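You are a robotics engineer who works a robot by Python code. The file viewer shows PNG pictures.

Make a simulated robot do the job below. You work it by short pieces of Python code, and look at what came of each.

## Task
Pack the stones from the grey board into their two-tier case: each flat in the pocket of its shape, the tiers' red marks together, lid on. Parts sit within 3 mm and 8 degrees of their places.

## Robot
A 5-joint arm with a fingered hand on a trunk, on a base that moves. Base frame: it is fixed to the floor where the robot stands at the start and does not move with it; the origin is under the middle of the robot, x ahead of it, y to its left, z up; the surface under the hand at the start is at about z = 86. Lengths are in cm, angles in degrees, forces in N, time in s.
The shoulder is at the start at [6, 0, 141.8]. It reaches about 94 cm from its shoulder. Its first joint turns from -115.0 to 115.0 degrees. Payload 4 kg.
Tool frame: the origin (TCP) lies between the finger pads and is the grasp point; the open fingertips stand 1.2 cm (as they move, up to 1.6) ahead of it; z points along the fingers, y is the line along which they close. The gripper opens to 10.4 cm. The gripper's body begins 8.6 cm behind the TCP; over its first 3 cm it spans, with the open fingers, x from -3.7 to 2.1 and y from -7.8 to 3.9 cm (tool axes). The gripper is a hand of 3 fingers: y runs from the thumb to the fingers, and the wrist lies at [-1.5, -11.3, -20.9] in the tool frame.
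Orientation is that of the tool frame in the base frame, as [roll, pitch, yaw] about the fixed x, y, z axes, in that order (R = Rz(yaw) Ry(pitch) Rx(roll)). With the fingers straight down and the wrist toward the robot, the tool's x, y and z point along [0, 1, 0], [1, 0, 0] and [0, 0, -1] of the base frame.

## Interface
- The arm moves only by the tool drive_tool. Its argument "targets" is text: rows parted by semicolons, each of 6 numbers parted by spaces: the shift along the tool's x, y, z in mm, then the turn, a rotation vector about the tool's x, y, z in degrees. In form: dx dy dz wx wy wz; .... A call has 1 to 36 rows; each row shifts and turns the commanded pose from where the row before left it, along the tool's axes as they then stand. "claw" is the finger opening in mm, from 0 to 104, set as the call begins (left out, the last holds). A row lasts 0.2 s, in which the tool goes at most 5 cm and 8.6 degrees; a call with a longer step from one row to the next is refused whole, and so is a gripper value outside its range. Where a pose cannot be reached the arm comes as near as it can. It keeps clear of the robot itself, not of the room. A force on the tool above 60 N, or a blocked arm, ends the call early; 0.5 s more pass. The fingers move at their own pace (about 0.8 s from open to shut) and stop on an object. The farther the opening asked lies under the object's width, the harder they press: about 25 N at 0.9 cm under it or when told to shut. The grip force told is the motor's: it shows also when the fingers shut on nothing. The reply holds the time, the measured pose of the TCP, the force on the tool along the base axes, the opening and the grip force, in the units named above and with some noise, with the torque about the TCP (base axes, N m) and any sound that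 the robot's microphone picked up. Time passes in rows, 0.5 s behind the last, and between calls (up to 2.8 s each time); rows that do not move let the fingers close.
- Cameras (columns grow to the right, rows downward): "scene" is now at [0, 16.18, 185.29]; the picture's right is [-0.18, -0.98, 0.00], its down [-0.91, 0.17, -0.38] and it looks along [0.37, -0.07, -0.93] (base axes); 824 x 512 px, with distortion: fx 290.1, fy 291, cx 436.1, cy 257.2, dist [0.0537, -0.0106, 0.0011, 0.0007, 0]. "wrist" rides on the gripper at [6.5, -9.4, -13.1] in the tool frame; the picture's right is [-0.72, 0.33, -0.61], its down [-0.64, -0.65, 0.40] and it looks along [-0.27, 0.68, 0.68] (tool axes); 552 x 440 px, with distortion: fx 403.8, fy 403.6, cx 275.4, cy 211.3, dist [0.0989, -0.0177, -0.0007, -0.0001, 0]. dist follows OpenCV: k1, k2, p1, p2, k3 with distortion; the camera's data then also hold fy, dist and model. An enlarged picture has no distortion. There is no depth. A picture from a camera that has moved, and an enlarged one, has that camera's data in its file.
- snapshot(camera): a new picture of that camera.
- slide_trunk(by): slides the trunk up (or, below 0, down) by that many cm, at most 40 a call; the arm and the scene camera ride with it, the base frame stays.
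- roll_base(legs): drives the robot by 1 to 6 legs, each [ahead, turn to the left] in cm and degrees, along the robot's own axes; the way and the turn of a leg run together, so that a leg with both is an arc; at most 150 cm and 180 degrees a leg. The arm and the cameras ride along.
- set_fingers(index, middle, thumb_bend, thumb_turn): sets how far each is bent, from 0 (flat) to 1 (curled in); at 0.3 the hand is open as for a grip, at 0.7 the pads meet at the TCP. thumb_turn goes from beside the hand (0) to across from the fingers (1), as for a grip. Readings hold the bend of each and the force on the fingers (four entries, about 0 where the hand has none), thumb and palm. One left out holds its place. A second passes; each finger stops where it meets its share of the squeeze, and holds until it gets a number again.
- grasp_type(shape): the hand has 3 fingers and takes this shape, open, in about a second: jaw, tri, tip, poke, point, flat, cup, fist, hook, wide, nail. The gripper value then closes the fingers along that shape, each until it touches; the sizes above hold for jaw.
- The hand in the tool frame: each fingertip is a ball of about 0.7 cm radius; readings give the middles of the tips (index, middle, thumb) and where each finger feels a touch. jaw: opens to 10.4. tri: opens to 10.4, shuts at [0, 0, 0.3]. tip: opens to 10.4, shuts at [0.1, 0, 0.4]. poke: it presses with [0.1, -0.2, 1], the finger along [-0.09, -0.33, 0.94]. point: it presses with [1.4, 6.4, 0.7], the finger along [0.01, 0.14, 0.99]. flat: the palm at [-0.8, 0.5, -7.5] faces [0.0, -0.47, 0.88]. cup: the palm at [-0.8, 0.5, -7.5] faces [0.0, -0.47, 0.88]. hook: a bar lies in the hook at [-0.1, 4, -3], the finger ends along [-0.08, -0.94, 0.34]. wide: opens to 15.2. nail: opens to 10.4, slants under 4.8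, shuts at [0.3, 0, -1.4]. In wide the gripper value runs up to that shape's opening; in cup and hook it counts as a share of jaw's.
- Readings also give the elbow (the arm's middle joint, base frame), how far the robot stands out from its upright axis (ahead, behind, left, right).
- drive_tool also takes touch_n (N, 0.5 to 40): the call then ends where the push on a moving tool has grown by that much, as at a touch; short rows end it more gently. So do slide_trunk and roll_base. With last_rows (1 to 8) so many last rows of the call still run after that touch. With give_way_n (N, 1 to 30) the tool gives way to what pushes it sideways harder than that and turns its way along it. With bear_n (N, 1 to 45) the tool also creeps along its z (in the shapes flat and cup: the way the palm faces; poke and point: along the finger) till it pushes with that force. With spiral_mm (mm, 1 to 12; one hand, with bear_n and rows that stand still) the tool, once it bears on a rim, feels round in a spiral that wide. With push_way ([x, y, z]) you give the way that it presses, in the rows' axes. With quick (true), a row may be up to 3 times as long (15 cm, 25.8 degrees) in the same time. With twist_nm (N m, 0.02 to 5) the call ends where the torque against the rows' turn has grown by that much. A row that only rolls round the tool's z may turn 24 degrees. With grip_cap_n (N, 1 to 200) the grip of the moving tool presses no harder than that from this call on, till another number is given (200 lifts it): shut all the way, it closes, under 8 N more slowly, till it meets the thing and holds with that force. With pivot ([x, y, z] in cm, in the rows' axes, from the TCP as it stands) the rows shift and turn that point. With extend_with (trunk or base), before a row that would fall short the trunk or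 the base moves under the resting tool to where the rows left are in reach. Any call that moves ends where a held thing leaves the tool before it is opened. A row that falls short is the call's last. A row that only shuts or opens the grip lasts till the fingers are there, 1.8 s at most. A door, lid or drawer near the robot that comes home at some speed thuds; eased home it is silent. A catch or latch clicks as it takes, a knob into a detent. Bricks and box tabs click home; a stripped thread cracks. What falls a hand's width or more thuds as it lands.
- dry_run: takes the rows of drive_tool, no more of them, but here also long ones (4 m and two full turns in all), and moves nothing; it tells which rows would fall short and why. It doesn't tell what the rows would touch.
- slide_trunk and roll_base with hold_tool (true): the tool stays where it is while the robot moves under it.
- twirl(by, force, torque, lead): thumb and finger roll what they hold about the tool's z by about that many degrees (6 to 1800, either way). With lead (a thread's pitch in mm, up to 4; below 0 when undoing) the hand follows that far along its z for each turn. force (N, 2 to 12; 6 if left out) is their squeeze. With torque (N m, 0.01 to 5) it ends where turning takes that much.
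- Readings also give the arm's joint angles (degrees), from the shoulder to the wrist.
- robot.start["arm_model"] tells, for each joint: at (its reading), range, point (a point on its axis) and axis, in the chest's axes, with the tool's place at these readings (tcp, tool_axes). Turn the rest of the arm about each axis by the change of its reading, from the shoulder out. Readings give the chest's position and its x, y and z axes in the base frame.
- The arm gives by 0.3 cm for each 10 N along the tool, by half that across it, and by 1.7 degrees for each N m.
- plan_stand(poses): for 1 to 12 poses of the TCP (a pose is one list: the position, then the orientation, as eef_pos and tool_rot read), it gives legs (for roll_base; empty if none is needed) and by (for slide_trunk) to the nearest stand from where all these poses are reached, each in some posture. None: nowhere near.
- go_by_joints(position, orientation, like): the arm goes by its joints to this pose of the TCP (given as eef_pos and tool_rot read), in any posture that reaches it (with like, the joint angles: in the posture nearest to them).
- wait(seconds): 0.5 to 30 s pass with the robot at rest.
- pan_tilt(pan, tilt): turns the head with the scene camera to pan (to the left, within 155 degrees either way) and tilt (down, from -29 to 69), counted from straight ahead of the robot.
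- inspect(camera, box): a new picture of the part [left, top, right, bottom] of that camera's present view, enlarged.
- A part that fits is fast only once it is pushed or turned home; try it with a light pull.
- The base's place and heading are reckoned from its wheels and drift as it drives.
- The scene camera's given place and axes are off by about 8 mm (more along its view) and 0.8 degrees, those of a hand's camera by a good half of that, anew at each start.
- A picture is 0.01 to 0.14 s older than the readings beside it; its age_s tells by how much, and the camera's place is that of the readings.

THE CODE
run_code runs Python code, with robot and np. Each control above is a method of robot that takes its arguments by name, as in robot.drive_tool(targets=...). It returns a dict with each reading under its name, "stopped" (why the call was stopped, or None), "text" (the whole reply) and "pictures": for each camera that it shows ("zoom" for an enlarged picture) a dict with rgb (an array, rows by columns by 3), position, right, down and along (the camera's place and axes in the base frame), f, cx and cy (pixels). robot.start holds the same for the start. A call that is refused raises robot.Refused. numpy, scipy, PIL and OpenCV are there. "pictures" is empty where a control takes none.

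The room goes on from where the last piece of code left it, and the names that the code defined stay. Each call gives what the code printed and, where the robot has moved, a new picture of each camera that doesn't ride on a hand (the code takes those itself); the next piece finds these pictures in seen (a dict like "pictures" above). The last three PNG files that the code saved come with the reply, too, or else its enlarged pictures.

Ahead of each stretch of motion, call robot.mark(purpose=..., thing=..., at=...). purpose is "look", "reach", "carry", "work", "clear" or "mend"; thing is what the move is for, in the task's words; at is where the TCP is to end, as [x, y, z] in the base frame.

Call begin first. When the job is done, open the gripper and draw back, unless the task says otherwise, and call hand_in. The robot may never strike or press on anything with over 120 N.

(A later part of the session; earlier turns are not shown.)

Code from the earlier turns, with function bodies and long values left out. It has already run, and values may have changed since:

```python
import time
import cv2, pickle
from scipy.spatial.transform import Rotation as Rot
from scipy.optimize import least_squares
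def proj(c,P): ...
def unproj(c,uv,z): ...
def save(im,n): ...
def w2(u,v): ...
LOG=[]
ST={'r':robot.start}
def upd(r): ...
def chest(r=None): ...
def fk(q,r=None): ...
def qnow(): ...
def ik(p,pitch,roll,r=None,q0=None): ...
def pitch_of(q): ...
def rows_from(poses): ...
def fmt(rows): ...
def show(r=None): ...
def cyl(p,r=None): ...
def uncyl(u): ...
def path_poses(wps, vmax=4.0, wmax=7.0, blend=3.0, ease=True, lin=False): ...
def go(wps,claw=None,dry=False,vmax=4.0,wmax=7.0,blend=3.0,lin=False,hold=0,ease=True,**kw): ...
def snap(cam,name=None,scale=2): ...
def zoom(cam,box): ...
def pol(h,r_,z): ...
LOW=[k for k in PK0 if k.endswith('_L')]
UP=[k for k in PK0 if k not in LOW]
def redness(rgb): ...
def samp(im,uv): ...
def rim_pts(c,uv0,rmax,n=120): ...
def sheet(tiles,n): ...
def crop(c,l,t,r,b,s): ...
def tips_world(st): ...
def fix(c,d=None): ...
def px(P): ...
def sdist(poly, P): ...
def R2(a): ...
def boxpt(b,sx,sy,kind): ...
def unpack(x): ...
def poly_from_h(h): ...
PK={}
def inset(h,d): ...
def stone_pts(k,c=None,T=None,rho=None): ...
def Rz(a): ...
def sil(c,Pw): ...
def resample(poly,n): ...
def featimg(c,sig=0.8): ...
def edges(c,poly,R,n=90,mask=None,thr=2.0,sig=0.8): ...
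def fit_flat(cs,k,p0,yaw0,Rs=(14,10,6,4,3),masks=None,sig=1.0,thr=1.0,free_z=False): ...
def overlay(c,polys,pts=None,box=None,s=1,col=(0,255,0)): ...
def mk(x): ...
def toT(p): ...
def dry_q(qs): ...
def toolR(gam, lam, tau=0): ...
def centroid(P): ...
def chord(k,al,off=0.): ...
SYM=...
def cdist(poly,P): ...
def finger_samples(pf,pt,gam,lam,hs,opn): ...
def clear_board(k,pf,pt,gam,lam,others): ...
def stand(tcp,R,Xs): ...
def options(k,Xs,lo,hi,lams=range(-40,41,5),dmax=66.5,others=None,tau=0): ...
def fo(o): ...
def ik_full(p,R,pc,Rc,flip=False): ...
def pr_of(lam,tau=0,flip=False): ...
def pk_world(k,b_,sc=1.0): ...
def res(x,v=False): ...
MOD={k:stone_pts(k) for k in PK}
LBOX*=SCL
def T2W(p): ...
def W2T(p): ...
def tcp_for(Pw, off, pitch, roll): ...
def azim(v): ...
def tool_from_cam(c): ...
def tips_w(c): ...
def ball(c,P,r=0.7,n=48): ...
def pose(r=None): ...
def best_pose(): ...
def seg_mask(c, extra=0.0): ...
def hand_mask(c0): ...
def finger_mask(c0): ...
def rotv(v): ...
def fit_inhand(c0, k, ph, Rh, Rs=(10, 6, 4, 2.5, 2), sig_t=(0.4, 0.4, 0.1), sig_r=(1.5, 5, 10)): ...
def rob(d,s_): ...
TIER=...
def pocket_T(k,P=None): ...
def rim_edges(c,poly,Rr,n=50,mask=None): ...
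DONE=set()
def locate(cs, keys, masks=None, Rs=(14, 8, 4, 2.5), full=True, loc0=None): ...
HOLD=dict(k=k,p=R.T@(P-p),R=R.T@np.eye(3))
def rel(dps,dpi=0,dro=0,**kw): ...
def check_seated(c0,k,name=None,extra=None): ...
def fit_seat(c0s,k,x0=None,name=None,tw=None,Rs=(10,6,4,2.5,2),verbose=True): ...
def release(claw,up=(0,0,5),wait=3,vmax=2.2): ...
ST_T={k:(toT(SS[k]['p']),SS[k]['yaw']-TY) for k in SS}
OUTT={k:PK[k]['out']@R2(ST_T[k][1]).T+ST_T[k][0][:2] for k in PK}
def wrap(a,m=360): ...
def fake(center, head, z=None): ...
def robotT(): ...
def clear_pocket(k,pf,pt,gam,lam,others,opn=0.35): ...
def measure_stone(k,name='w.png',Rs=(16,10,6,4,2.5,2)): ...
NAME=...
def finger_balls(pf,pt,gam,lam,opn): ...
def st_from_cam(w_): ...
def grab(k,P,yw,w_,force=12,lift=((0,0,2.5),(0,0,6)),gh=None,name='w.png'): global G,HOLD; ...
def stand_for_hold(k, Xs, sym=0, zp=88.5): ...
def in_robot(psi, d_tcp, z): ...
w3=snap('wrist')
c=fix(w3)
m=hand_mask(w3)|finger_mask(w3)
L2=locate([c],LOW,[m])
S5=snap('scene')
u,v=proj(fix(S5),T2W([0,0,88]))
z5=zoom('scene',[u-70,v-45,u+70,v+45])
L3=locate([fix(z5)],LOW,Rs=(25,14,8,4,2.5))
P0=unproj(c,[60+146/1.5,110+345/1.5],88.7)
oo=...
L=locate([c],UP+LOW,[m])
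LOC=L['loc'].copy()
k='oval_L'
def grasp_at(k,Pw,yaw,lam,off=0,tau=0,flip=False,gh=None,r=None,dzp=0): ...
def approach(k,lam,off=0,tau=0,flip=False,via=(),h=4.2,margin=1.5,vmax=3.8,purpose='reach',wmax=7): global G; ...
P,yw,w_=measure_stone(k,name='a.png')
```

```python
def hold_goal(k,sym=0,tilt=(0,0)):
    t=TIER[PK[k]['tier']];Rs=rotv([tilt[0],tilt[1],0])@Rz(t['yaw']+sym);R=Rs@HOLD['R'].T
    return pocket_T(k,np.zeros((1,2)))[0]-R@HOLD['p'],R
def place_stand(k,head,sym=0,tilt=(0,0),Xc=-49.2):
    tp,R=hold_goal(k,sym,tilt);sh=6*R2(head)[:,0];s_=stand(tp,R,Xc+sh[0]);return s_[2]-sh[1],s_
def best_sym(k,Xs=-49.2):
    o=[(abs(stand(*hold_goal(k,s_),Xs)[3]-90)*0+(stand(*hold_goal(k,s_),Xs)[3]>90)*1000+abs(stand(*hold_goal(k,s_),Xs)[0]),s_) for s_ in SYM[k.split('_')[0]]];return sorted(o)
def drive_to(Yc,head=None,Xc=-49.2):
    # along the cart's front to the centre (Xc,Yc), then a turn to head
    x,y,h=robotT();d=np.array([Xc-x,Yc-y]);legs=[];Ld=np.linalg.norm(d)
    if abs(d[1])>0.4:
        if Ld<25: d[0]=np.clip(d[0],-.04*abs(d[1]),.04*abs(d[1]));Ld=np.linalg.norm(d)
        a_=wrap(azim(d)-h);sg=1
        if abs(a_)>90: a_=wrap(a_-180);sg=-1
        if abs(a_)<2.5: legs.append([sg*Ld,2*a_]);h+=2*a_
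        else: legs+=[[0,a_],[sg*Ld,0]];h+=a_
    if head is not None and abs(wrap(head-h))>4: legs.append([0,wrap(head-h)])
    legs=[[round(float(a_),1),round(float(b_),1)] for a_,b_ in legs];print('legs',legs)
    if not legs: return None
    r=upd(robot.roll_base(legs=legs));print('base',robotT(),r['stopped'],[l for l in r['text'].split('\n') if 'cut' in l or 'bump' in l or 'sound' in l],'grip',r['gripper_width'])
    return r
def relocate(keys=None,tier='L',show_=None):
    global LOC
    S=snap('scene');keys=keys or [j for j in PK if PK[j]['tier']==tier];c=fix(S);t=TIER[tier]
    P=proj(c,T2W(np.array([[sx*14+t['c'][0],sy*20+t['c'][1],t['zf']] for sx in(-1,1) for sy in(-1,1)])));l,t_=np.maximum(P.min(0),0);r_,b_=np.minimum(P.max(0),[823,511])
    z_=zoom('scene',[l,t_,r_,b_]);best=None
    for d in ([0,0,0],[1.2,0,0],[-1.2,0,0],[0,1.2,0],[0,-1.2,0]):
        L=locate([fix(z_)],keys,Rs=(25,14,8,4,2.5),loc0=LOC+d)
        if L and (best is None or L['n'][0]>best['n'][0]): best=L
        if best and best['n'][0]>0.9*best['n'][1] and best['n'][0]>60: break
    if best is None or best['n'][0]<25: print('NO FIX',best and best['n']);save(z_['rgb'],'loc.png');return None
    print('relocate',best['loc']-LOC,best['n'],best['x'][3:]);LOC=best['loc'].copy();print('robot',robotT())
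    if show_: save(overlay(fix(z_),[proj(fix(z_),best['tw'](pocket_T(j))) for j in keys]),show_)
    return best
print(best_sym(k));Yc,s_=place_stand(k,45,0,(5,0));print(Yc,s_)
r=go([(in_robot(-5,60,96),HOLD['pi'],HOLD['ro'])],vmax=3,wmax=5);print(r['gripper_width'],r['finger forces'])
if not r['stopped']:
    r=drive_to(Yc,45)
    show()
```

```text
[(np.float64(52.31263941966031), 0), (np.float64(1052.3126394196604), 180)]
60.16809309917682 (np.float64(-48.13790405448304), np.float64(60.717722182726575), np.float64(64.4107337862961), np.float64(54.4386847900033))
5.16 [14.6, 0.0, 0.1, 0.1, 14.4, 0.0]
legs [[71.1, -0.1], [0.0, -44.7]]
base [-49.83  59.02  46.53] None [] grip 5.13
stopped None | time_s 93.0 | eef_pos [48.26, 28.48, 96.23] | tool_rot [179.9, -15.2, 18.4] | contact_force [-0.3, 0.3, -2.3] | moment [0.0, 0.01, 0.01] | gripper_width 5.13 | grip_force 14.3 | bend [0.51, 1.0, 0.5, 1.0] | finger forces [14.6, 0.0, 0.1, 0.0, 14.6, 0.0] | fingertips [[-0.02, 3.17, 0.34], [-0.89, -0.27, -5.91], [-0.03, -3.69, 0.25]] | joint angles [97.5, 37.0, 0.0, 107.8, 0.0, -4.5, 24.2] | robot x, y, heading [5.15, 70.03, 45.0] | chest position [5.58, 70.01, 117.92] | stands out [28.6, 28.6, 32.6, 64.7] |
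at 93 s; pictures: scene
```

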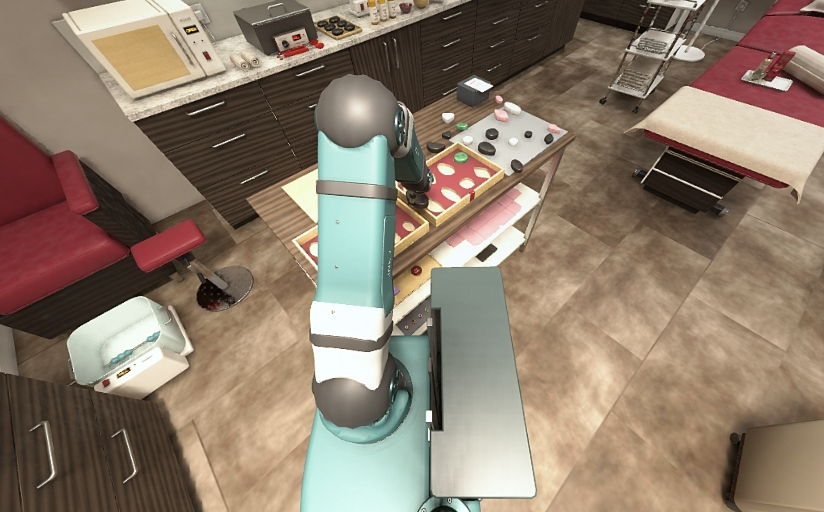

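```python
def solve_place(Pw,Rs_w,r=None,wyaw=4.0):
    # pitch and roll that bring the held stone nearest to Rs_w, with its base centre at Pw
    def ev(x):
        p=np.array(Pw,float);q0=None
        for _ in range(3):
            qq,e=ik(p,x[0],x[1],r,q0);q0=qq;R=fk(qq,r)[1];p=Pw-R@HOLD['p']
        return p,R,qq,e,np.degrees(Rot.from_matrix(R@HOLD['R']@Rs_w.T).as_rotvec())
    s_=least_squares(lambda x:ev(x)[4]*[1,1,wyaw],[HOLD['pi'],HOLD['ro']],diff_step=1e-3,max_nfev=8)
    p,R,qq,e,er=ev(s_.x);return dict(tp=p,R=R,q=qq,e=e,er=er,pi=s_.x[0],ro=s_.x[1])
def goal_w(k,sym,tilt,tw=None,shift=(0,0)):
    t=TIER[PK[k]['tier']];tw=tw or T2W;c0=pocket_T(k,np.zeros((1,2)))[0]+[shift[0],shift[1],0];A=tw(np.array([c0,c0+[1,0,0],c0+[0,1,0]]))
    yw=azim(A[1]-A[0]);return A[0],Rz(yw)@rotv([tilt[0],tilt[1],0])@Rz(t['yaw']+sym)
def lowest(k,Rs): return (MOD[k]@Rs.T)[:,2].min()
def preplace(k,sym=0,tilt=(0,0),shift=(0,0),h=1.0,via=None,vmax=3.0,wmax=5,wyaw=4.0):
    global PL
    if k.startswith('circ'): wyaw=0
    Pw,Rs=goal_w(k,sym,tilt,None,shift);s_=solve_place(Pw+[0,0,h-lowest(k,Rs)],Rs,wyaw=wyaw)
    PL=dict(k=k,sym=sym,tilt=tilt,shift=shift,wyaw=wyaw);print('plan q',s_['q'],'orientation error',s_['er'],'e %.2f'%s_['e'])
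    if np.abs(s_['er'][:2]).max()>6: print('TILT TOO LARGE');return False
    t=TIER[PK[k]['tier']];up=max(t['zt']+1.2-(t['zf']+h),1.5)
    p,_=pose();wps=list(via or [])+[(np.r_[s_['tp'][:2],max(s_['tp'][2]+up,min(p[2],s_['tp'][2]+up+1.5))],s_['pi'],s_['ro']),(s_['tp'],s_['pi'],s_['ro'])]
    r=go(wps,vmax=vmax,wmax=wmax,blend=1.5,hold=2)
    print('F',r['contact_force'],r['gripper_width'],r['finger forces']);return not r['stopped']
def sight(name='w.png',Rs=(14,8,4,2.5)):
    global SG,LOC
    k=PL['k'];w_=snap('wrist');(ph,Rh),x,poly,e,n=fit_inhand(w_,k,HOLD['p'],HOLD['R'],sig_t=(.2,.2,.06),sig_r=(1,3,5));HOLD.update(p=ph,R=Rh)
    m=hand_mask(w_)|finger_mask(w_);cv2.fillConvexPoly(m,np.round(poly).astype(np.int32),1);m=cv2.dilate(m,np.ones((5,5),np.uint8));c=fix(w_)
    keys=[j for j in PK if PK[j]['tier']==PK[k]['tier']];L=locate([c],keys,[m],Rs=Rs)
    p,R=tool_from_cam(w_);Pw,Rs_=goal_w(k,PL['sym'],(0,0),L['tw']);sw=p+R@ph;er=np.degrees(Rot.from_matrix(R@Rh@Rs_.T).as_rotvec())
    print('in hand',x,n,'| tier',L['x'],L['n'],[(j,len(e_)) for _,j,e_ in L['ob']]);print('OFFSET (table axes)',Rz(-LOC[2])@(sw-Pw),'tilt x,y, yaw',Rz(-LOC[2])@er)
    SG=dict(w=w_,L=L,p=p,R=R,sw=sw,Pw=Pw,off=sw-Pw,er=er);LOC=L['loc'].copy()
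    if name: save(overlay(c,[poly]+[proj(c,L['tw'](pocket_T(j))) for j in set([k]+[o[1] for o in L['ob']])],np.vstack([e]+[o[2] for o in L['ob']]),s=1.5,box=(0,60,480,440)),name)
    return SG
def lower(extra=0.0,touch=3.5,frac=1.0):
    k=PL['k'];w_=SG['w'];r_=st_from_cam(w_);Pw,Rs=goal_w(k,PL['sym'],PL['tilt'],SG['L']['tw'],PL['shift'])
    s_=solve_place(Pw,Rs,r_,PL['wyaw']);tips=s_['tp']+np.array(w_['state']['fingertips'])[[0,2]]@s_['R'].T
    dz=Pw[2]+max(0.82-tips[0,2],1.02-tips[1,2])+extra;dz=max(dz,-TIER[PK[k]['tier']]['depth']+0.1-lowest(k,Rs))
    d=s_['tp']+[0,0,dz]-SG['p'];p,_=pose();q=qnow();print('move',d,'to depth %.2f'%-dz,'er',s_['er'])
    pi0,ro0=pitch_of(q),q[6];h0=SG['sw'][2]+lowest(k,Rs)-Pw[2];wps=[]
    # turn increments are taken against the camera's own tool pose
    pc_,rc_,_=ik_full(SG['p'],SG['R'],*chest(r_));dpi,dro=s_['pi']-pc_,wrap(s_['ro']-rc_)
    if h0>0.3: wps.append((p+[d[0],d[1],-(h0-0.3)],pi0+dpi,ro0+dro))
    wps.append((p+d,pi0+dpi,ro0+dro))
    ps,qs,e=path_poses(wps,0.5,2,0.5,True,True);ps[0]=(p,fk(q)[1])
    r=upd(robot.drive_tool(targets=fmt(rows_from(ps)+[np.zeros(6)]),touch_n=touch));print('stop:',r['stopped'],'F',r['contact_force'],r['finger forces'],r.get('touch'));return r
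k='oval_L';relocate()
ok=preplace(k,0,(5,0),shift=(0,-0.05))
if ok: sight()
```

```text
relocate [-0.73 -0.73 -0.52] (276, 278) [ 0.07 -0.09  0.01]
robot [-49.66  59.33  47.06]
plan q [94.53 60.29  0.   70.42  0.   13.71 30.38] orientation error [ 0.3  -0.35  0.02] e 0.00
F [-0.2, -0.2, -2.4] 5.12 [14.5, 0.1, 0.0, 0.0, 14.3, 0.0]
in hand [-0.03  0.05 -0.01 -0.53  0.44  0.87] (70, 71) | tier [ 0.02  0.26  0.06 -0.09 -0.    0.  ] (42, 42) [('oval_L', 14), ('egg_L', 6), ('half_L', 8), ('long_L', 14)]
OFFSET (table axes) [ 0.14 -0.31  1.18] tilt x,y, yaw [ 6.03 -0.67  0.81]
at 95 s; pictures: scene, w.png
```

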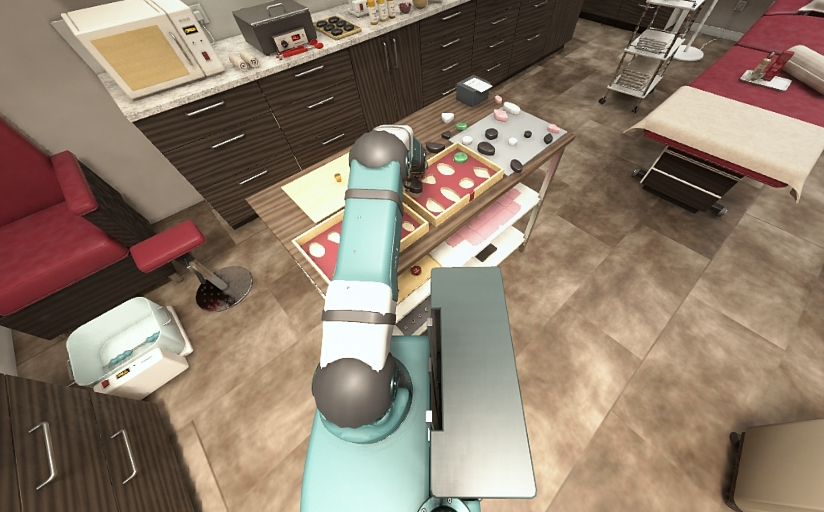

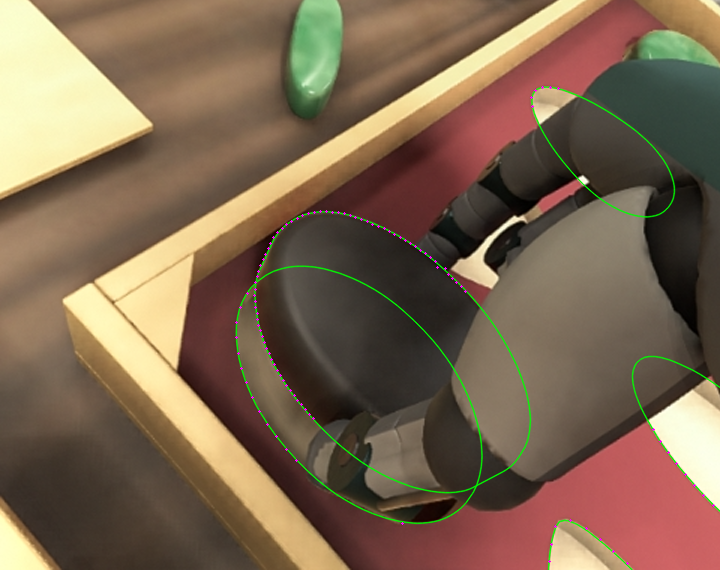

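```python
r=lower();sight()
```

```text
move [-0.15  0.26 -1.52] to depth 0.34 er [ 1.12 -1.29  0.07]
stop: stopped in row 6: the force on the tool changed by as much as was asked; the commanded pose now lies on the row's line, as far along as the tool got F [0.4, 0.5, -1.4] [15.5, 0.1, 0.0, 0.1, 14.0, 0.1] [[0.04, 2.77, 0.35], None, [-0.13, -3.3, 0.31]]
in hand [-0.02 -0.   -0.   -0.27 -0.87 -0.36] (69, 72) | tier [-0.05  0.09  0.06  0.02  0.05  0.06] (49, 49) [('oval_L', 12), ('egg_L', 10), ('circ_L', 9), ('half_L', 9), ('long_L', 9)]
OFFSET (table axes) [ 0.02 -0.11 -0.1 ] tilt x,y, yaw [ 6.18 -0.08 -0.11]
at 97 s; pictures: scene, w.png
```

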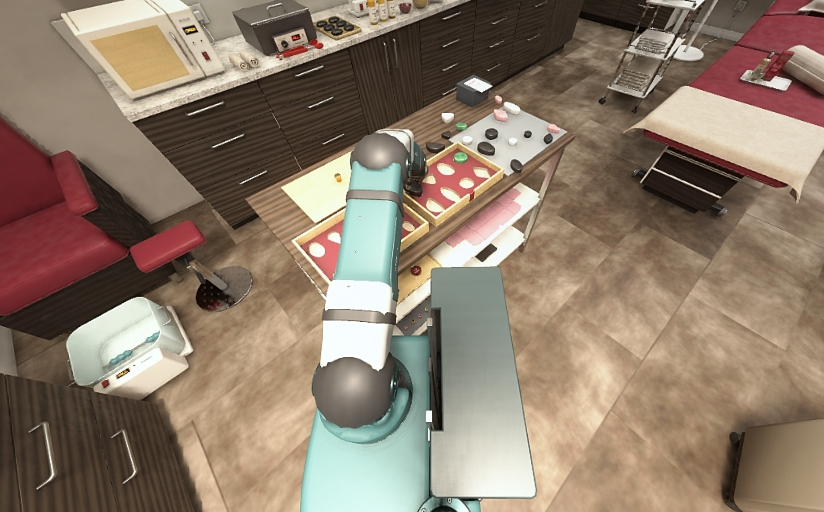

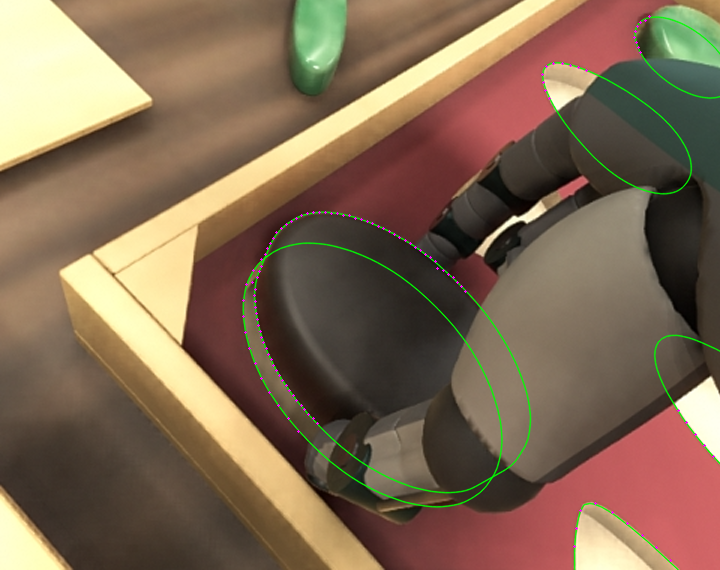

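```python
def nudge(dT,touch=4,hold=1):
    d=Rz(LOC[2])@np.array(dT,float);r=rel([d],vmax=0.3,hold=hold,touch_n=touch);print('stop:',r['stopped'],'F',r['contact_force'],r['finger forces'],r.get('touch'));return r
nudge([-0.01,0.1,-0.22]);sight()
```

```text
STOPPED stopped in row 2: the force on the tool changed by as much as was asked; the commanded pose now lies on the row's line, as far along as the tool got
stop: stopped in row 2: the force on the tool changed by as much as was asked; the commanded pose now lies on the row's line, as far along as the tool got F [0.2, 0.1, -1.7] [15.5, 0.1, 0.0, 0.0, 13.9, 0.0] [[-0.03, 2.78, 0.48], None, [-0.13, -3.06, 0.24]]
in hand [-0.01  0.01 -0.   -0.08 -0.53 -0.1 ] (68, 71) | tier [ 0.05 -0.15  0.13  0.    0.02  0.05] (48, 48) [('oval_L', 12), ('egg_L', 10), ('circ_L', 8), ('half_L', 9), ('long_L', 9)]
OFFSET (table axes) [-0.   -0.13 -0.13] tilt x,y, yaw [ 5.81  0.26 -0.13]
at 98 s; pictures: scene, w.png
```

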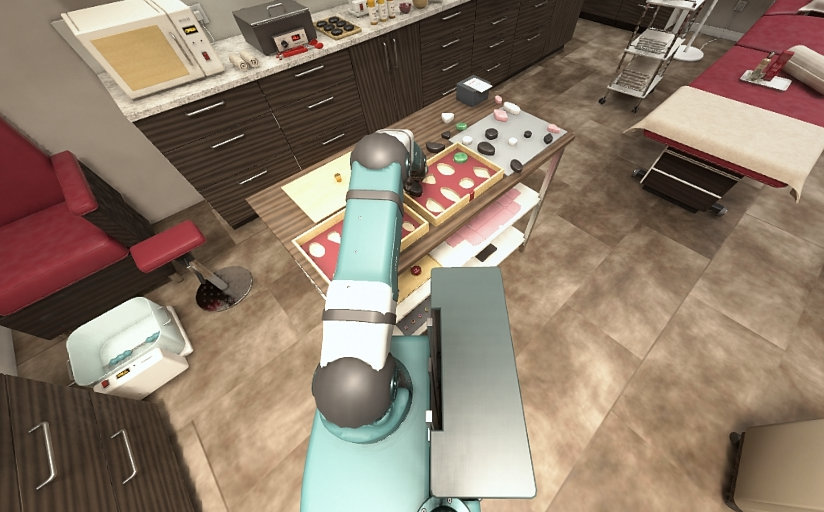

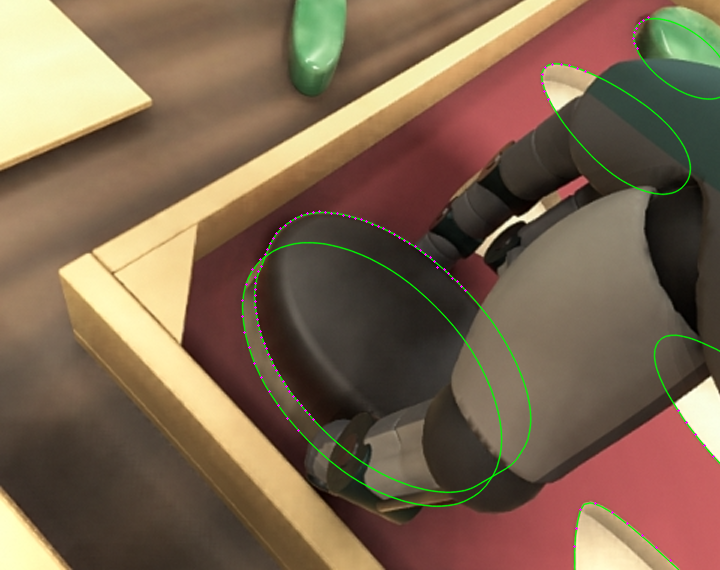

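```python
def release(claw,up=(0,0,5),wait=3,vmax=2.2,side=0.0):
    p,R=pose();q=qnow();ps,qs,e=path_poses([(p+np.array(up),pitch_of(q),q[6])],vmax,7,0,True,True)
    robot.mark(purpose='clear',thing=NAME.get(PL['k'],PL['k']),at=[float(v) for v in p+np.array(up)])
    yh=R[:,1]*[1,1,0];yh/=np.linalg.norm(yh);st=np.r_[R.T@yh*side*10/2,0,0,0]
    r=upd(robot.drive_tool(targets=fmt([np.zeros(6),st,st]+[np.zeros(6)]*(wait-2)+rows_from(ps)),claw=claw))
    if r['stopped']: print('STOPPED',r['stopped'])
    print('F',r['contact_force'],r['gripper_width'],r['finger forces'])
    return r
def verify(k,name='w.png'):
    w_=snap('wrist');x,V=fit_seat([w_],k,name=name);return x
r=release(63,side=0.22,up=(0,0,4));x=verify(k)
```

```text
F [-0.4, -0.5, -1.0] 6.36 [0.0, 0.0, 0.0, 0.0, 0.0, 0.0]
seat oval_L dxyz [-0.07 -0.   -0.02] yaw,tilt [ 1.59  0.51 -0.82] (62, 64) [(array([ 0.14,  0.08, -0.13,  0.01]), (46, 51))]
at 100 s; pictures: scene, w.png
```

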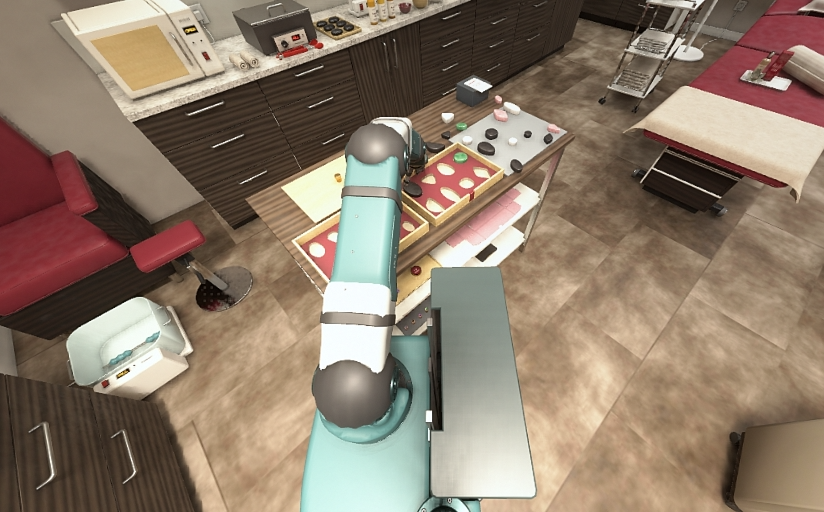

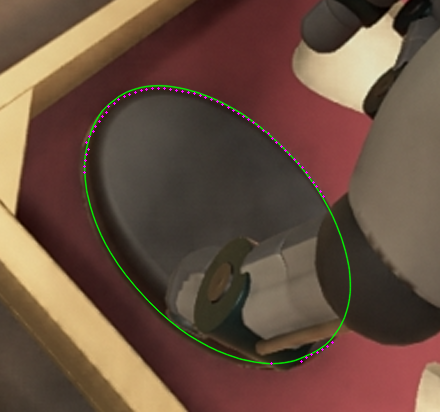

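```python
DONE.add('oval_L')
def clear_board(k,pf,pt,gam,lam,others):
    P,rr=finger_balls(pf,pt,gam,lam,0.75)
    cn=min([(sdist(OUTT[j],P[[0,3],:2])-rr[[0,3]]).min() for j in others if j!=k and j not in DONE and np.linalg.norm(ST_T[j][0]-ST_T[k][0])<16]+[9])
    dw=sdist(LBOX,P[:,:2]);dz=np.maximum(0,P[:,2]-(2.6 if k in LOW else 7.5));return min(cn,(np.where(dw>0,np.hypot(dw,dz),dz)-rr).min())
CH={}
def chords(k):
    if k not in CH:
        o=[]
        for al in range(-180,180,3):
            for off in ((0,) if k.split('_')[0] not in('tri','drop','half','egg') else (-.6,-.3,0,.3,.6)):
                (pf,df),(pt,dt)=chord(k,al,off);dev=max(abs(df),abs(dt))
                if dev>16: continue
                worst=max(max(abs(c_[0][1]),abs(c_[1][1])) for c_ in (chord(k,al+a_,off+b_) for a_,b_ in ((2,0),(-2,0),(0,.1),(0,-.1))))
                if worst<=18: o.append((al,off,pf,pt,dev,worst,np.linalg.norm(pf-pt)-1.4))
        CH[k]=o
    return CH[k]
def stand_h(tcp,R,rail):
    best=None
    for turn in (0,15,25,35,45,60,90):
        h=rail-np.sign(rail)*turn;s_=stand(tcp,R,-49.2+6*np.cos(np.radians(h)));fl=s_[3]>90
        if abs(wrap(s_[0]-h))>108 or abs(s_[0])>62 or s_[1]>(66.5 if not fl else 66) or s_[1]<28: continue
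        c_=(0.6+turn/60 if turn else 0)+(max(0,s_[1]-63)/3.5)**2
        if best is None or c_<best[0]: best=(c_,s_,h,s_[2]-6*np.sin(np.radians(h)))
    return best
def options(k,rail,lams=range(-35,36,5),others=None,flip_ok=False,gone=()):
    out=[];others=list(PK) if others is None else others;p1,y1=ST_T[k]
    for sy in SYM[k.split('_')[0]]:
        ys=wrap(y1+sy)
        for al,off,pf,pt,dev,worst,wd in chords(k):
            mid=(pf+pt)/2
            for lam in lams:
                b2=stand_h([*(PK[k]['c']+mid),88.3],toolR(al,lam),rail)
                if b2 is None: continue
                b1=stand_h([*(p1[:2]+R2(ys)@mid),88],toolR(al+ys,lam),rail)
                if b1 is None: continue
                nf=(b1[1][3]>90)+(b2[1][3]>90)
                if nf and (not flip_ok or abs(lam)<8 or nf>1): continue
                cw,cn=clear_pocket(k,PK[k]['c']+pf,PK[k]['c']+pt,al,lam,others,0.2)
                cb=clear_board(k,p1[:2]+R2(ys)@pf,p1[:2]+R2(ys)@pt,al+ys,lam,[j for j in PK if j not in gone])
                cost=(worst/9)**2+((lam+5)/25)**2+(off/.45)**2+(max(0,.4-min(cw,cn))/.35)**2+(max(0,.4-cb)/.5)**2+abs(b1[3]-b2[3])/60+b1[0]+b2[0]
                out.append((cost,dict(ys=round(ys),al=al,off=off,lam=lam,dev=(round(dev),round(worst)),wd=round(wd,1),cw=round(cw,1),cn=round(cn,1),cb=round(cb,1),pick='psi%d d%d Y%d h%d%s'%(b1[1][0],b1[1][1],b1[3],b1[2],' F'*int(b1[1][3]>90)),place='psi%d d%d Y%d h%d%s'%(b2[1][0],b2[1][1],b2[3],b2[2],' F'*int(b2[1][3]>90)))))
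    return sorted(out,key=lambda o:o[0])
t0=time.time();OPT={}
for k in PK:
    if k.startswith('circ') or k in DONE: continue
    for rail in (90,-90):
        o=options(k,rail,flip_ok=k.startswith('egg'),gone=(['dia_L'] if k=='long_L' else [] if k in LOW else LOW));OPT[k,rail]=o
        print(k,rail,fo(o[0]) if o else None)
print(time.time()-t0)
```

```text
tri_L 90 2.2 ys=-51 al=0 off=0 lam=-35 dev=(0, 4) wd=5.4 cw=1.0 cn=1.8 cb=4.2 pick=psi-13 d64 Y-20 h90 place=psi37 d54 Y-47 h90
tri_L -90 3.2 ys=-51 al=0 off=0 lam=-35 dev=(0, 4) wd=5.4 cw=1.0 cn=1.8 cb=4.2 pick=psi-13 d64 Y-8 h-90 place=psi37 d50 Y-34 h-65
egg_L 90 5.2 ys=-177 al=-180 off=0 lam=-10 dev=(0, 2) wd=8.0 cw=-0.2 cn=3.3 cb=1.7 pick=psi16 d42 Y-48 h90 place=psi12 d64 Y-18 h55 F
egg_L -90 5.2 ys=-177 al=-180 off=0 lam=-10 dev=(0, 2) wd=8.0 cw=-0.2 cn=3.3 cb=1.7 pick=psi16 d42 Y-36 h-90 place=psi12 d64 Y-8 h-55 F
half_L 90 6.7 ys=31 al=-84 off=0 lam=-20 dev=(6, 8) wd=4.4 cw=-0.1 cn=2.6 cb=2.2 pick=psi-28 d60 Y15 h75 place=psi-59 d58 Y69 h45
half_L -90 4.9 ys=31 al=-81 off=0 lam=-20 dev=(9, 11) wd=4.4 cw=-0.1 cn=2.6 cb=2.1 pick=psi-25 d60 Y24 h-90 place=psi-56 d60 Y78 h-90
long_L 90 5.2 ys=-3 al=78 off=0 lam=35 dev=(9, 11) wd=4.3 cw=2.3 cn=2.1 cb=8.4 pick=psi37 d62 Y-108 h90 place=psi40 d40 Y-36 h90
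long_L -90 4.4 ys=-3 al=-75 off=0 lam=-35 dev=(12, 14) wd=4.3 cw=2.2 cn=2.3 cb=6.9 pick=psi-40 d63 Y0 h-90 place=psi-37 d35 Y39 h-90
sq_L 90 0.2 ys=-19 al=0 off=0 lam=-5 dev=(0, 1) wd=5.2 cw=0.7 cn=3.3 cb=4.2 pick=psi-12 d46 Y-29 h90 place=psi6 d32 Y-17 h90
sq_L -90 0.2 ys=-19 al=0 off=0 lam=-5 dev=(0, 1) wd=5.2 cw=0.7 cn=3.3 cb=4.2 pick=psi-12 d46 Y-17 h-90 place=psi6 d32 Y-5 h-90
dia_L 90 1.9 ys=-5 al=57 off=0 lam=15 dev=(4, 5) wd=5.2 cw=0.3 cn=2.5 cb=1.9 pick=psi32 d63 Y-94 h90 place=psi38 d43 Y-52 h90
dia_L -90 2.6 ys=-5 al=-51 off=0 lam=-15 dev=(9, 11) wd=5.2 cw=0.1 cn=2.6 cb=2.0 pick=psi-37 d64 Y2 h-90 place=psi-32 d36 Y17 h-90
oval_M 90 7.6 ys=-27 al=15 off=0 lam=15 dev=(15, 17) wd=6.4 cw=-0.1 cn=4.6 cb=5.9 pick=psi-31 d28 Y-9 h75 place=psi-3 d43 Y11 h90
oval_M -90 6.4 ys=-27 al=-15 off=0 lam=-10 dev=(15, 17) wd=6.4 cw=-0.2 cn=3.8 cb=4.8 pick=psi-29 d28 Y-1 h-90 place=psi-2 d43 Y19 h-90
drop 90 3.4 ys=-1 al=60 off=-0.3 lam=15 dev=(9, 11) wd=3.6 cw=1.9 cn=1.6 cb=3.3 pick=psi39 d41 Y-95 h90 place=psi41 d63 Y-48 h90
drop -90 3.1 ys=-1 al=-63 off=0.3 lam=-15 dev=(8, 10) wd=3.6 cw=2.1 cn=1.7 cb=1.1 pick=psi-45 d42 Y-12 h-90 place=psi-44 d63 Y63 h-90
long_S 90 4.7 ys=-49 al=84 off=0 lam=35 dev=(6, 8) wd=2.2 cw=4.0 cn=2.0 cb=0.3 pick=psi-2 d51 Y2 h90 place=psi46 d64 Y-69 h90
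long_S -90 5.3 ys=-49 al=87 off=0 lam=35 dev=(3, 5) wd=2.2 cw=4.2 cn=2.0 cb=0.3 pick=psi0 d51 Y10 h-90 place=psi49 d63 Y-61 h-55
tri_S 90 0.5 ys=-17 al=0 off=0 lam=-5 dev=(0, 5) wd=4.0 cw=0.6 cn=5.1 cb=4.1 pick=psi-10 d60 Y-15 h90 place=psi6 d44 Y-28 h90
tri_S -90 0.5 ys=-17 al=0 off=0 lam=-5 dev=(0, 5) wd=4.0 cw=0.6 cn=5.1 cb=4.1 pick=psi-10 d60 Y-3 h-90 place=psi6 d44 Y-16 h-90
sq_S 90 0.9 ys=1 al=0 off=0 lam=-5 dev=(0, 1) wd=3.5 cw=0.5 cn=4.7 cb=6.3 pick=psi7 d36 Y-50 h90 place=psi6 d31 Y0 h90
sq_S -90 0.9 ys=1 al=0 off=0 lam=-5 dev=(0, 1) wd=3.5 cw=0.5 cn=4.7 cb=6.3 pick=psi7 d36 Y-38 h-90 place=psi6 d31 Y12 h-90
dia_S 90 2.3 ys=-63 al=60 off=0 lam=20 dev=(3, 5) wd=3.5 cw=1.6 cn=2.2 cb=3.7 pick=psi-26 d28 Y-34 h75 place=psi35 d39 Y-29 h90
dia_S -90 2.0 ys=-63 al=60 off=0 lam=15 dev=(3, 5) wd=3.5 cw=1.8 cn=2.2 cb=3.7 pick=psi-21 d28 Y-27 h-90 place=psi41 d41 Y-22 h-65
egg_S 90 1.6 ys=-172 al=-180 off=0 lam=10 dev=(0, 3) wd=5.2 cw=0.1 cn=5.1 cb=5.4 pick=psi-4 d59 Y-30 h90 place=psi-12 d55 Y-2 h90 F
egg_S -90 1.6 ys=-172 al=-180 off=0 lam=10 dev=(0, 3) wd=5.2 cw=0.1 cn=5.1 cb=5.4 pick=psi-4 d59 Y-18 h-90 place=psi-12 d55 Y9 h-90 F
oval_S 90 3.4 ys=-26 al=0 off=0 lam=-10 dev=(0, 3) wd=5.0 cw=-0.2 cn=4.5 cb=9 pick=psi-13 d62 Y-50 h90 place=psi12 d32 Y-31 h90
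oval_S -90 3.4 ys=-26 al=0 off=0 lam=-10 dev=(0, 3) wd=5.0 cw=-0.2 cn=4.5 cb=9 pick=psi-13 d62 Y-38 h-90 place=psi12 d32 Y-19 h-90
96.41521096229553
at 100 s; pictures: none, as the robot has not moved
```

```python
k='half_L'
def pick_stand(k,al,lam,head,sym=0,off=0,Xc=-49.2):
    p1,y1=ST_T[k];(pf,_),(pt,_)=chord(k,al,off);sh=6*R2(head)[:,0]
    s_=stand([*(p1[:2]+R2(y1)@((pf+pt)/2)),88],toolR(al+y1,lam),Xc+sh[0]);return s_[2]-sh[1],s_
Yc,s_=pick_stand(k,-82,-22,-90);print(Yc,s_)
pi,ro,_=pr_of(-22)
robot.mark(purpose='reach',thing=NAME[k],at=[float(v) for v in T2W(ST_T[k][0])+[0,0,1.8]])
h=robotT()[2]
r=go([(in_robot(h-85,56,98),pi,ro),(in_robot(h+65,48,98),pi,ro)],claw=60,vmax=4.8,wmax=8.3,blend=5)
x,y,h=robotT();d=np.array([-49.2-x,Yc-y]);legs=[[0,round(float(wrap(azim(d)-h)),1)],[round(float(np.linalg.norm(d)),1),0]];print(legs)
r=upd(robot.roll_base(legs=legs));print(robotT())
r=upd(robot.pan_tilt(pan=90,tilt=62))
relocate(show_='a.png')
```

```text
22.534119070708815 (np.float64(-24.490742731821616), np.float64(59.160550552200995), np.float64(16.534119070708815), np.float64(47.77310057135899))
[[0, -136.2], [36.9, 0]]
[-50.26  24.55 -91.58]
relocate [-0.6   0.06 -1.07] (275, 291) [ 0.06  0.05 -0.05]
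robot [-50.09  23.45 -90.52]
at 119 s; pictures: scene, a.png
```

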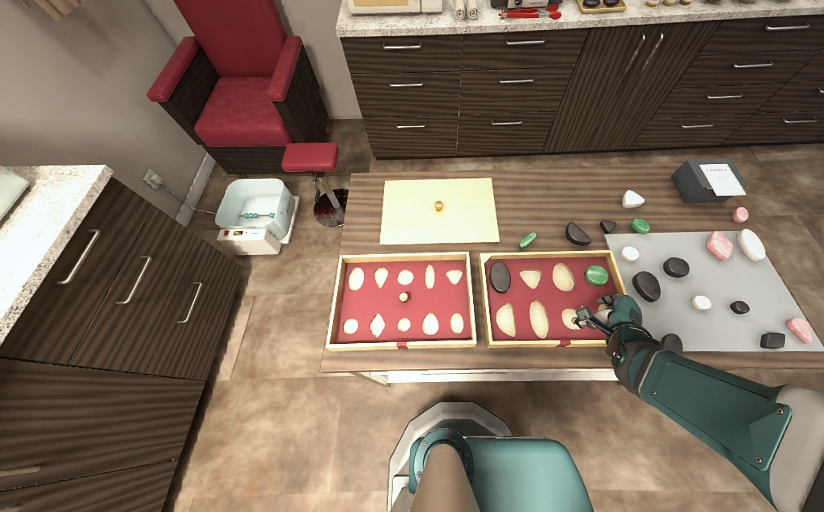

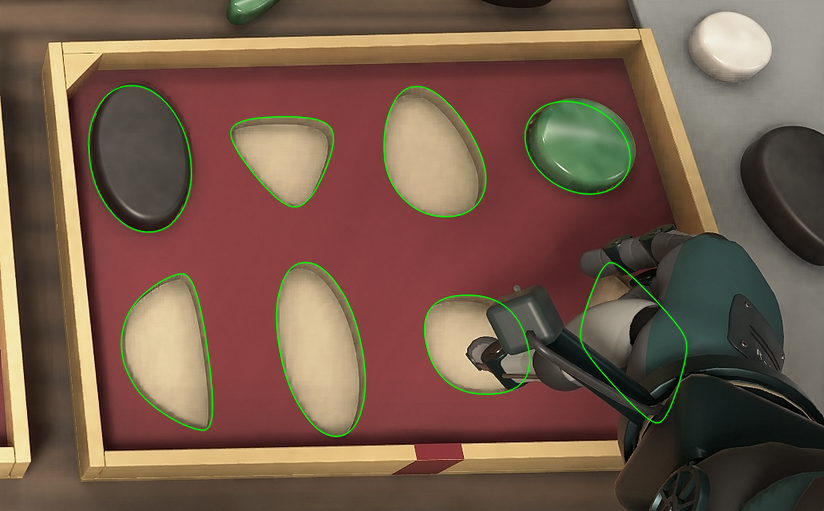

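```python
def pick(k,lam,force=15,lift=((0,0,2.5),(0,0,7.5)),off=0,margin=1.6,via=(),flip=False,h=4.2,gh=None):
    r=approach(k,lam,off=off,margin=margin,via=via,flip=flip,h=h)
    if r['stopped'] or np.linalg.norm(r['contact_force'])>3: print('APPROACH PROBLEM');return False
    P,yw,w_=measure_stone(k,name='a.png')
    if np.linalg.norm(P-T2W(ST_T[k][0]))>0.9 or (abs(yw-ST_T[k][1]-LOC[2])>4 and not k.startswith('circ')): print('CHECK');return False
    return grab(k,P,yw,w_,force=force,lift=lift,gh=gh)
ok=pick('half_L',-22,lift=((0,0,2.5),(-1,0,7.5),(-18,4,8)));print(ok,G['al'],G['dev'])
print(place_stand(k,-90,0,(5,0)))
```

```text
al -82 (-8, -2) wd 4.4 [-65.54  65.6    0.    68.72   0.     3.45  33.88] F [-0.6, -0.5, 0.2] 6.03
stone [70.71 -2.74 85.9 ] moved [-0.08  0.06  0.  ] yaw 27.8 d -0.3 inliers 49 49
closed 3.88 [10.4, 0.0, 0.0, 0.0, 10.6, 0.1] [[0.08, 2.1, 0.31], None, [-0.01, -2.44, 0.29]] tcp err [-0.2  -0.08 -0.3 ] F [-0.7, 0.1, -0.2]
shift on closing [ 0.11  0.03 -0.   -0.03  0.05  0.04] (71, 72)
shift on lifting [ 0.04  0.02  0.01 -0.27  0.41  2.34] (71, 72) 3.8 [[0.08, 2.13, 0.45], None, [-0.05, -2.31, 0.39]]
True -82.17707484316689 (-8, -2)
(np.float64(75.4418185622297), (np.float64(-55.493472526243394), np.float64(58.29309685419926), np.float64(69.4418185622297), np.float64(51.89017764271415)))
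at 127 s; pictures: scene, a.png, w.png
```

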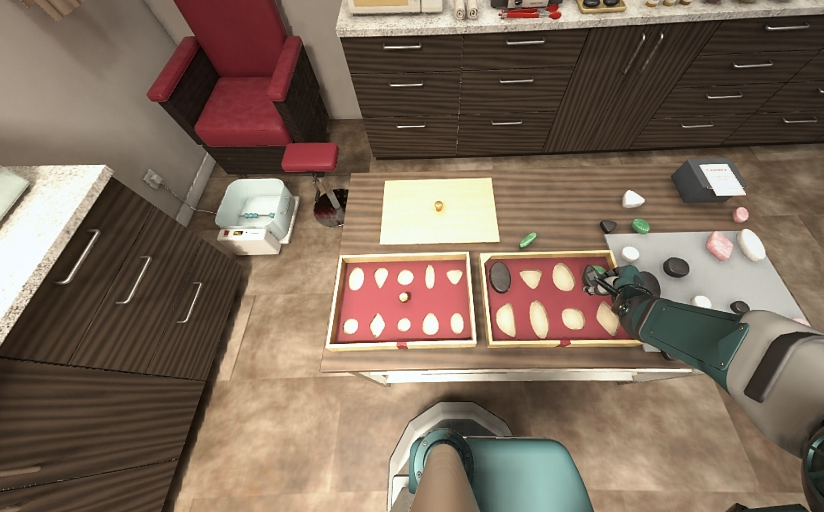

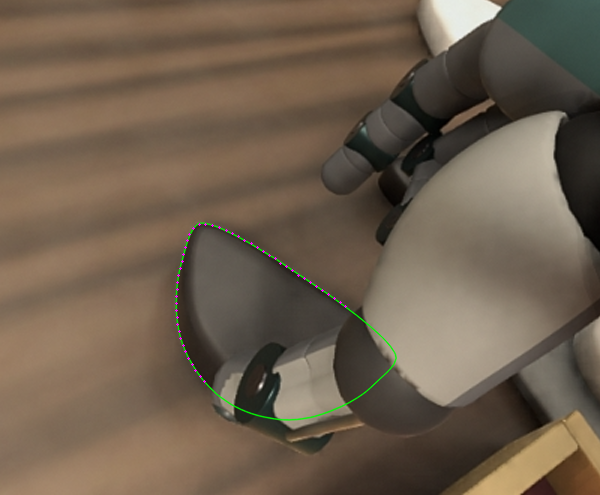

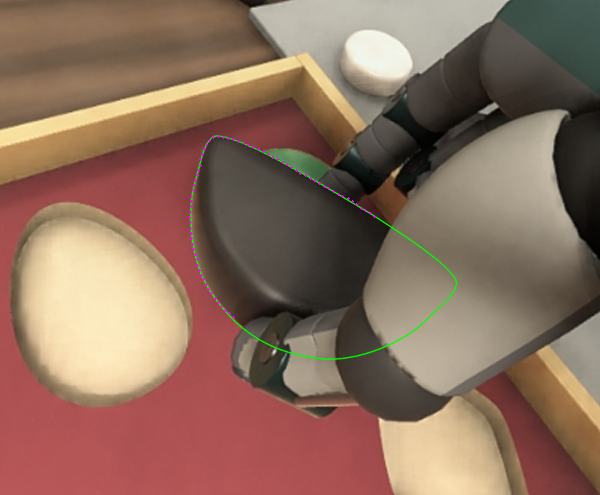

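```python
for l in LOG[-4:]: print(l['time_s'],l['eef_pos'],l['joint angles'],l['chest position'],l['gripper_width'],l['grip_force'],l['finger forces'])
def carry(k,head=-90,sym=0,tilt=(0,0),shift=(0,0),h=1.0,**kw):
    Yc,s_=place_stand(k,head,sym,tilt);print('stand',round(Yc,1),np.round(s_))
    drive_to(Yc,head)
    if ST['r']['gripper_width']<HOLD['wd']-1.3: print('LOST?');return False
    relocate(tier=PK[k]['tier'])
    ok=preplace(k,sym,tilt,shift,h,**kw)
    if ok: sight()
    return ok
ok=carry(k,tilt=(4,0))
```

```text
121.0 [70.73, -2.84, 92.21] [-65.6, 60.3, 0.0, 70.9, 0.0, 6.5, 33.6] [3.59, 35.14, 118.03] 6.03 0.1 [0.1, 0.1, 0.0, 0.0, 0.1, 0.0]
123.2 [70.49, -3.11, 87.4] [-65.5, 65.6, 0.0, 69.2, 0.0, 2.8, 33.9] [3.61, 35.13, 118.03] 6.03 0.1 [0.0, 0.1, 0.0, 0.1, 0.0, 0.1]
124.5 [70.47, -3.12, 87.39] [-65.5, 65.6, 0.0, 69.2, 0.0, 2.8, 34.0] [3.61, 35.13, 118.03] 3.88 15.2 [10.4, 0.0, 0.0, 0.0, 10.6, 0.1]
127.2 [52.6, 0.94, 95.32] [-60.6, 34.9, 0.0, 116.8, 0.0, -13.9, 33.9] [3.61, 35.13, 118.03] 3.8 15.1 [14.1, 0.0, 0.1, 0.0, 14.0, 0.0]
stand 77.1 [-56.  59.  71.  51.]
legs [[-53.7, -0.8]]
base [-49.3   75.99 -90.53] None [] grip 3.8
relocate [ 0.85 -0.52  0.52] (216, 218) [ 0.05 -0.07  0.02]
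robot [-49.48  76.93 -91.06]
plan q [-35.19  59.92   0.    73.85   0.     7.3   36.83] orientation error [ 0.13 -0.21  0.01] e 0.00
F [-0.5, 0.3, -0.9] 3.8 [14.2, 0.1, 0.1, 0.1, 14.0, 0.0]
in hand [ 0.02  0.01 -0.01 -0.21  0.56  1.44] (68, 73) | tier [-0.04  0.03  0.12 -0.06  0.04  0.07] (225, 225) [('tri_L', 50), ('egg_L', 50), ('circ_L', 24), ('half_L', 9), ('long_L', 20), ('sq_L', 28), ('dia_L', 44)]
OFFSET (table axes) [0.08 0.13 1.28] tilt x,y, yaw [ 4.47 -0.64  1.52]
at 134 s; pictures: scene, w.png
```

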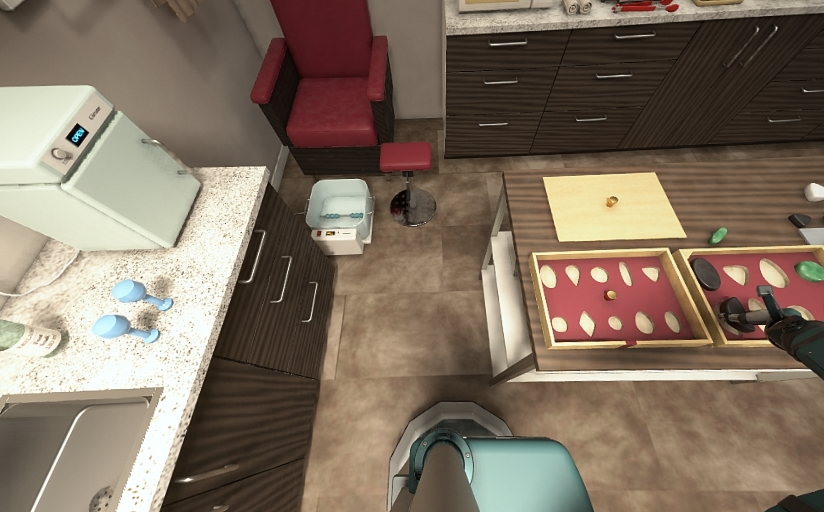

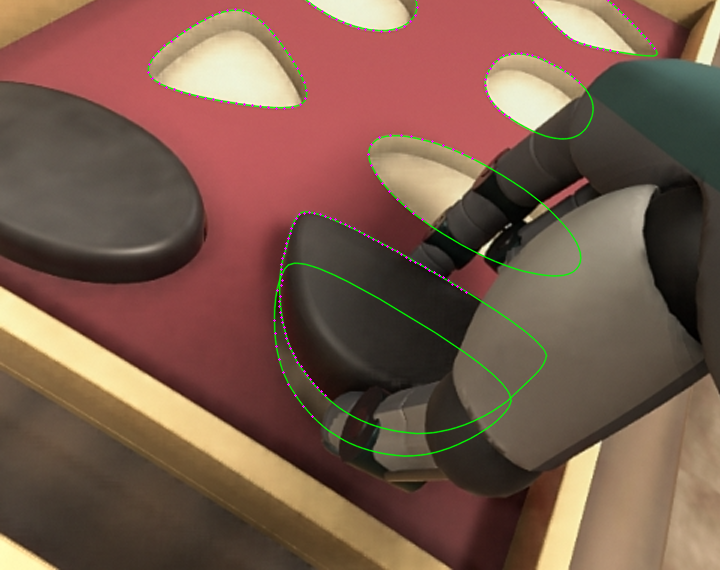

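```python
r=lower();sight()
```

```text
move [-0.11 -0.13 -1.43] to depth 0.14 er [ 0.99 -1.57  0.09]
stop: stopped in row 5: the force on the tool changed by as much as was asked; the commanded pose now lies on the row's line, as far along as the tool got F [0.1, -0.4, -0.6] [14.7, 0.1, 0.0, 0.0, 14.1, 0.0] [[0.09, 2.09, 0.47], None, [-0.05, -2.32, 0.31]]
in hand [-0.01 -0.01  0.   -0.04 -0.66 -0.3 ] (70, 73) | tier [-0.1  -0.04 -0.07 -0.16  0.12  0.04] (215, 216) [('tri_L', 50), ('egg_L', 43), ('circ_L', 14), ('half_L', 6), ('long_L', 20), ('sq_L', 33), ('dia_L', 50)]
OFFSET (table axes) [0.14 0.01 0.07] tilt x,y, yaw [ 5.21 -0.88 -0.16]
at 135 s; pictures: scene, w.png
```

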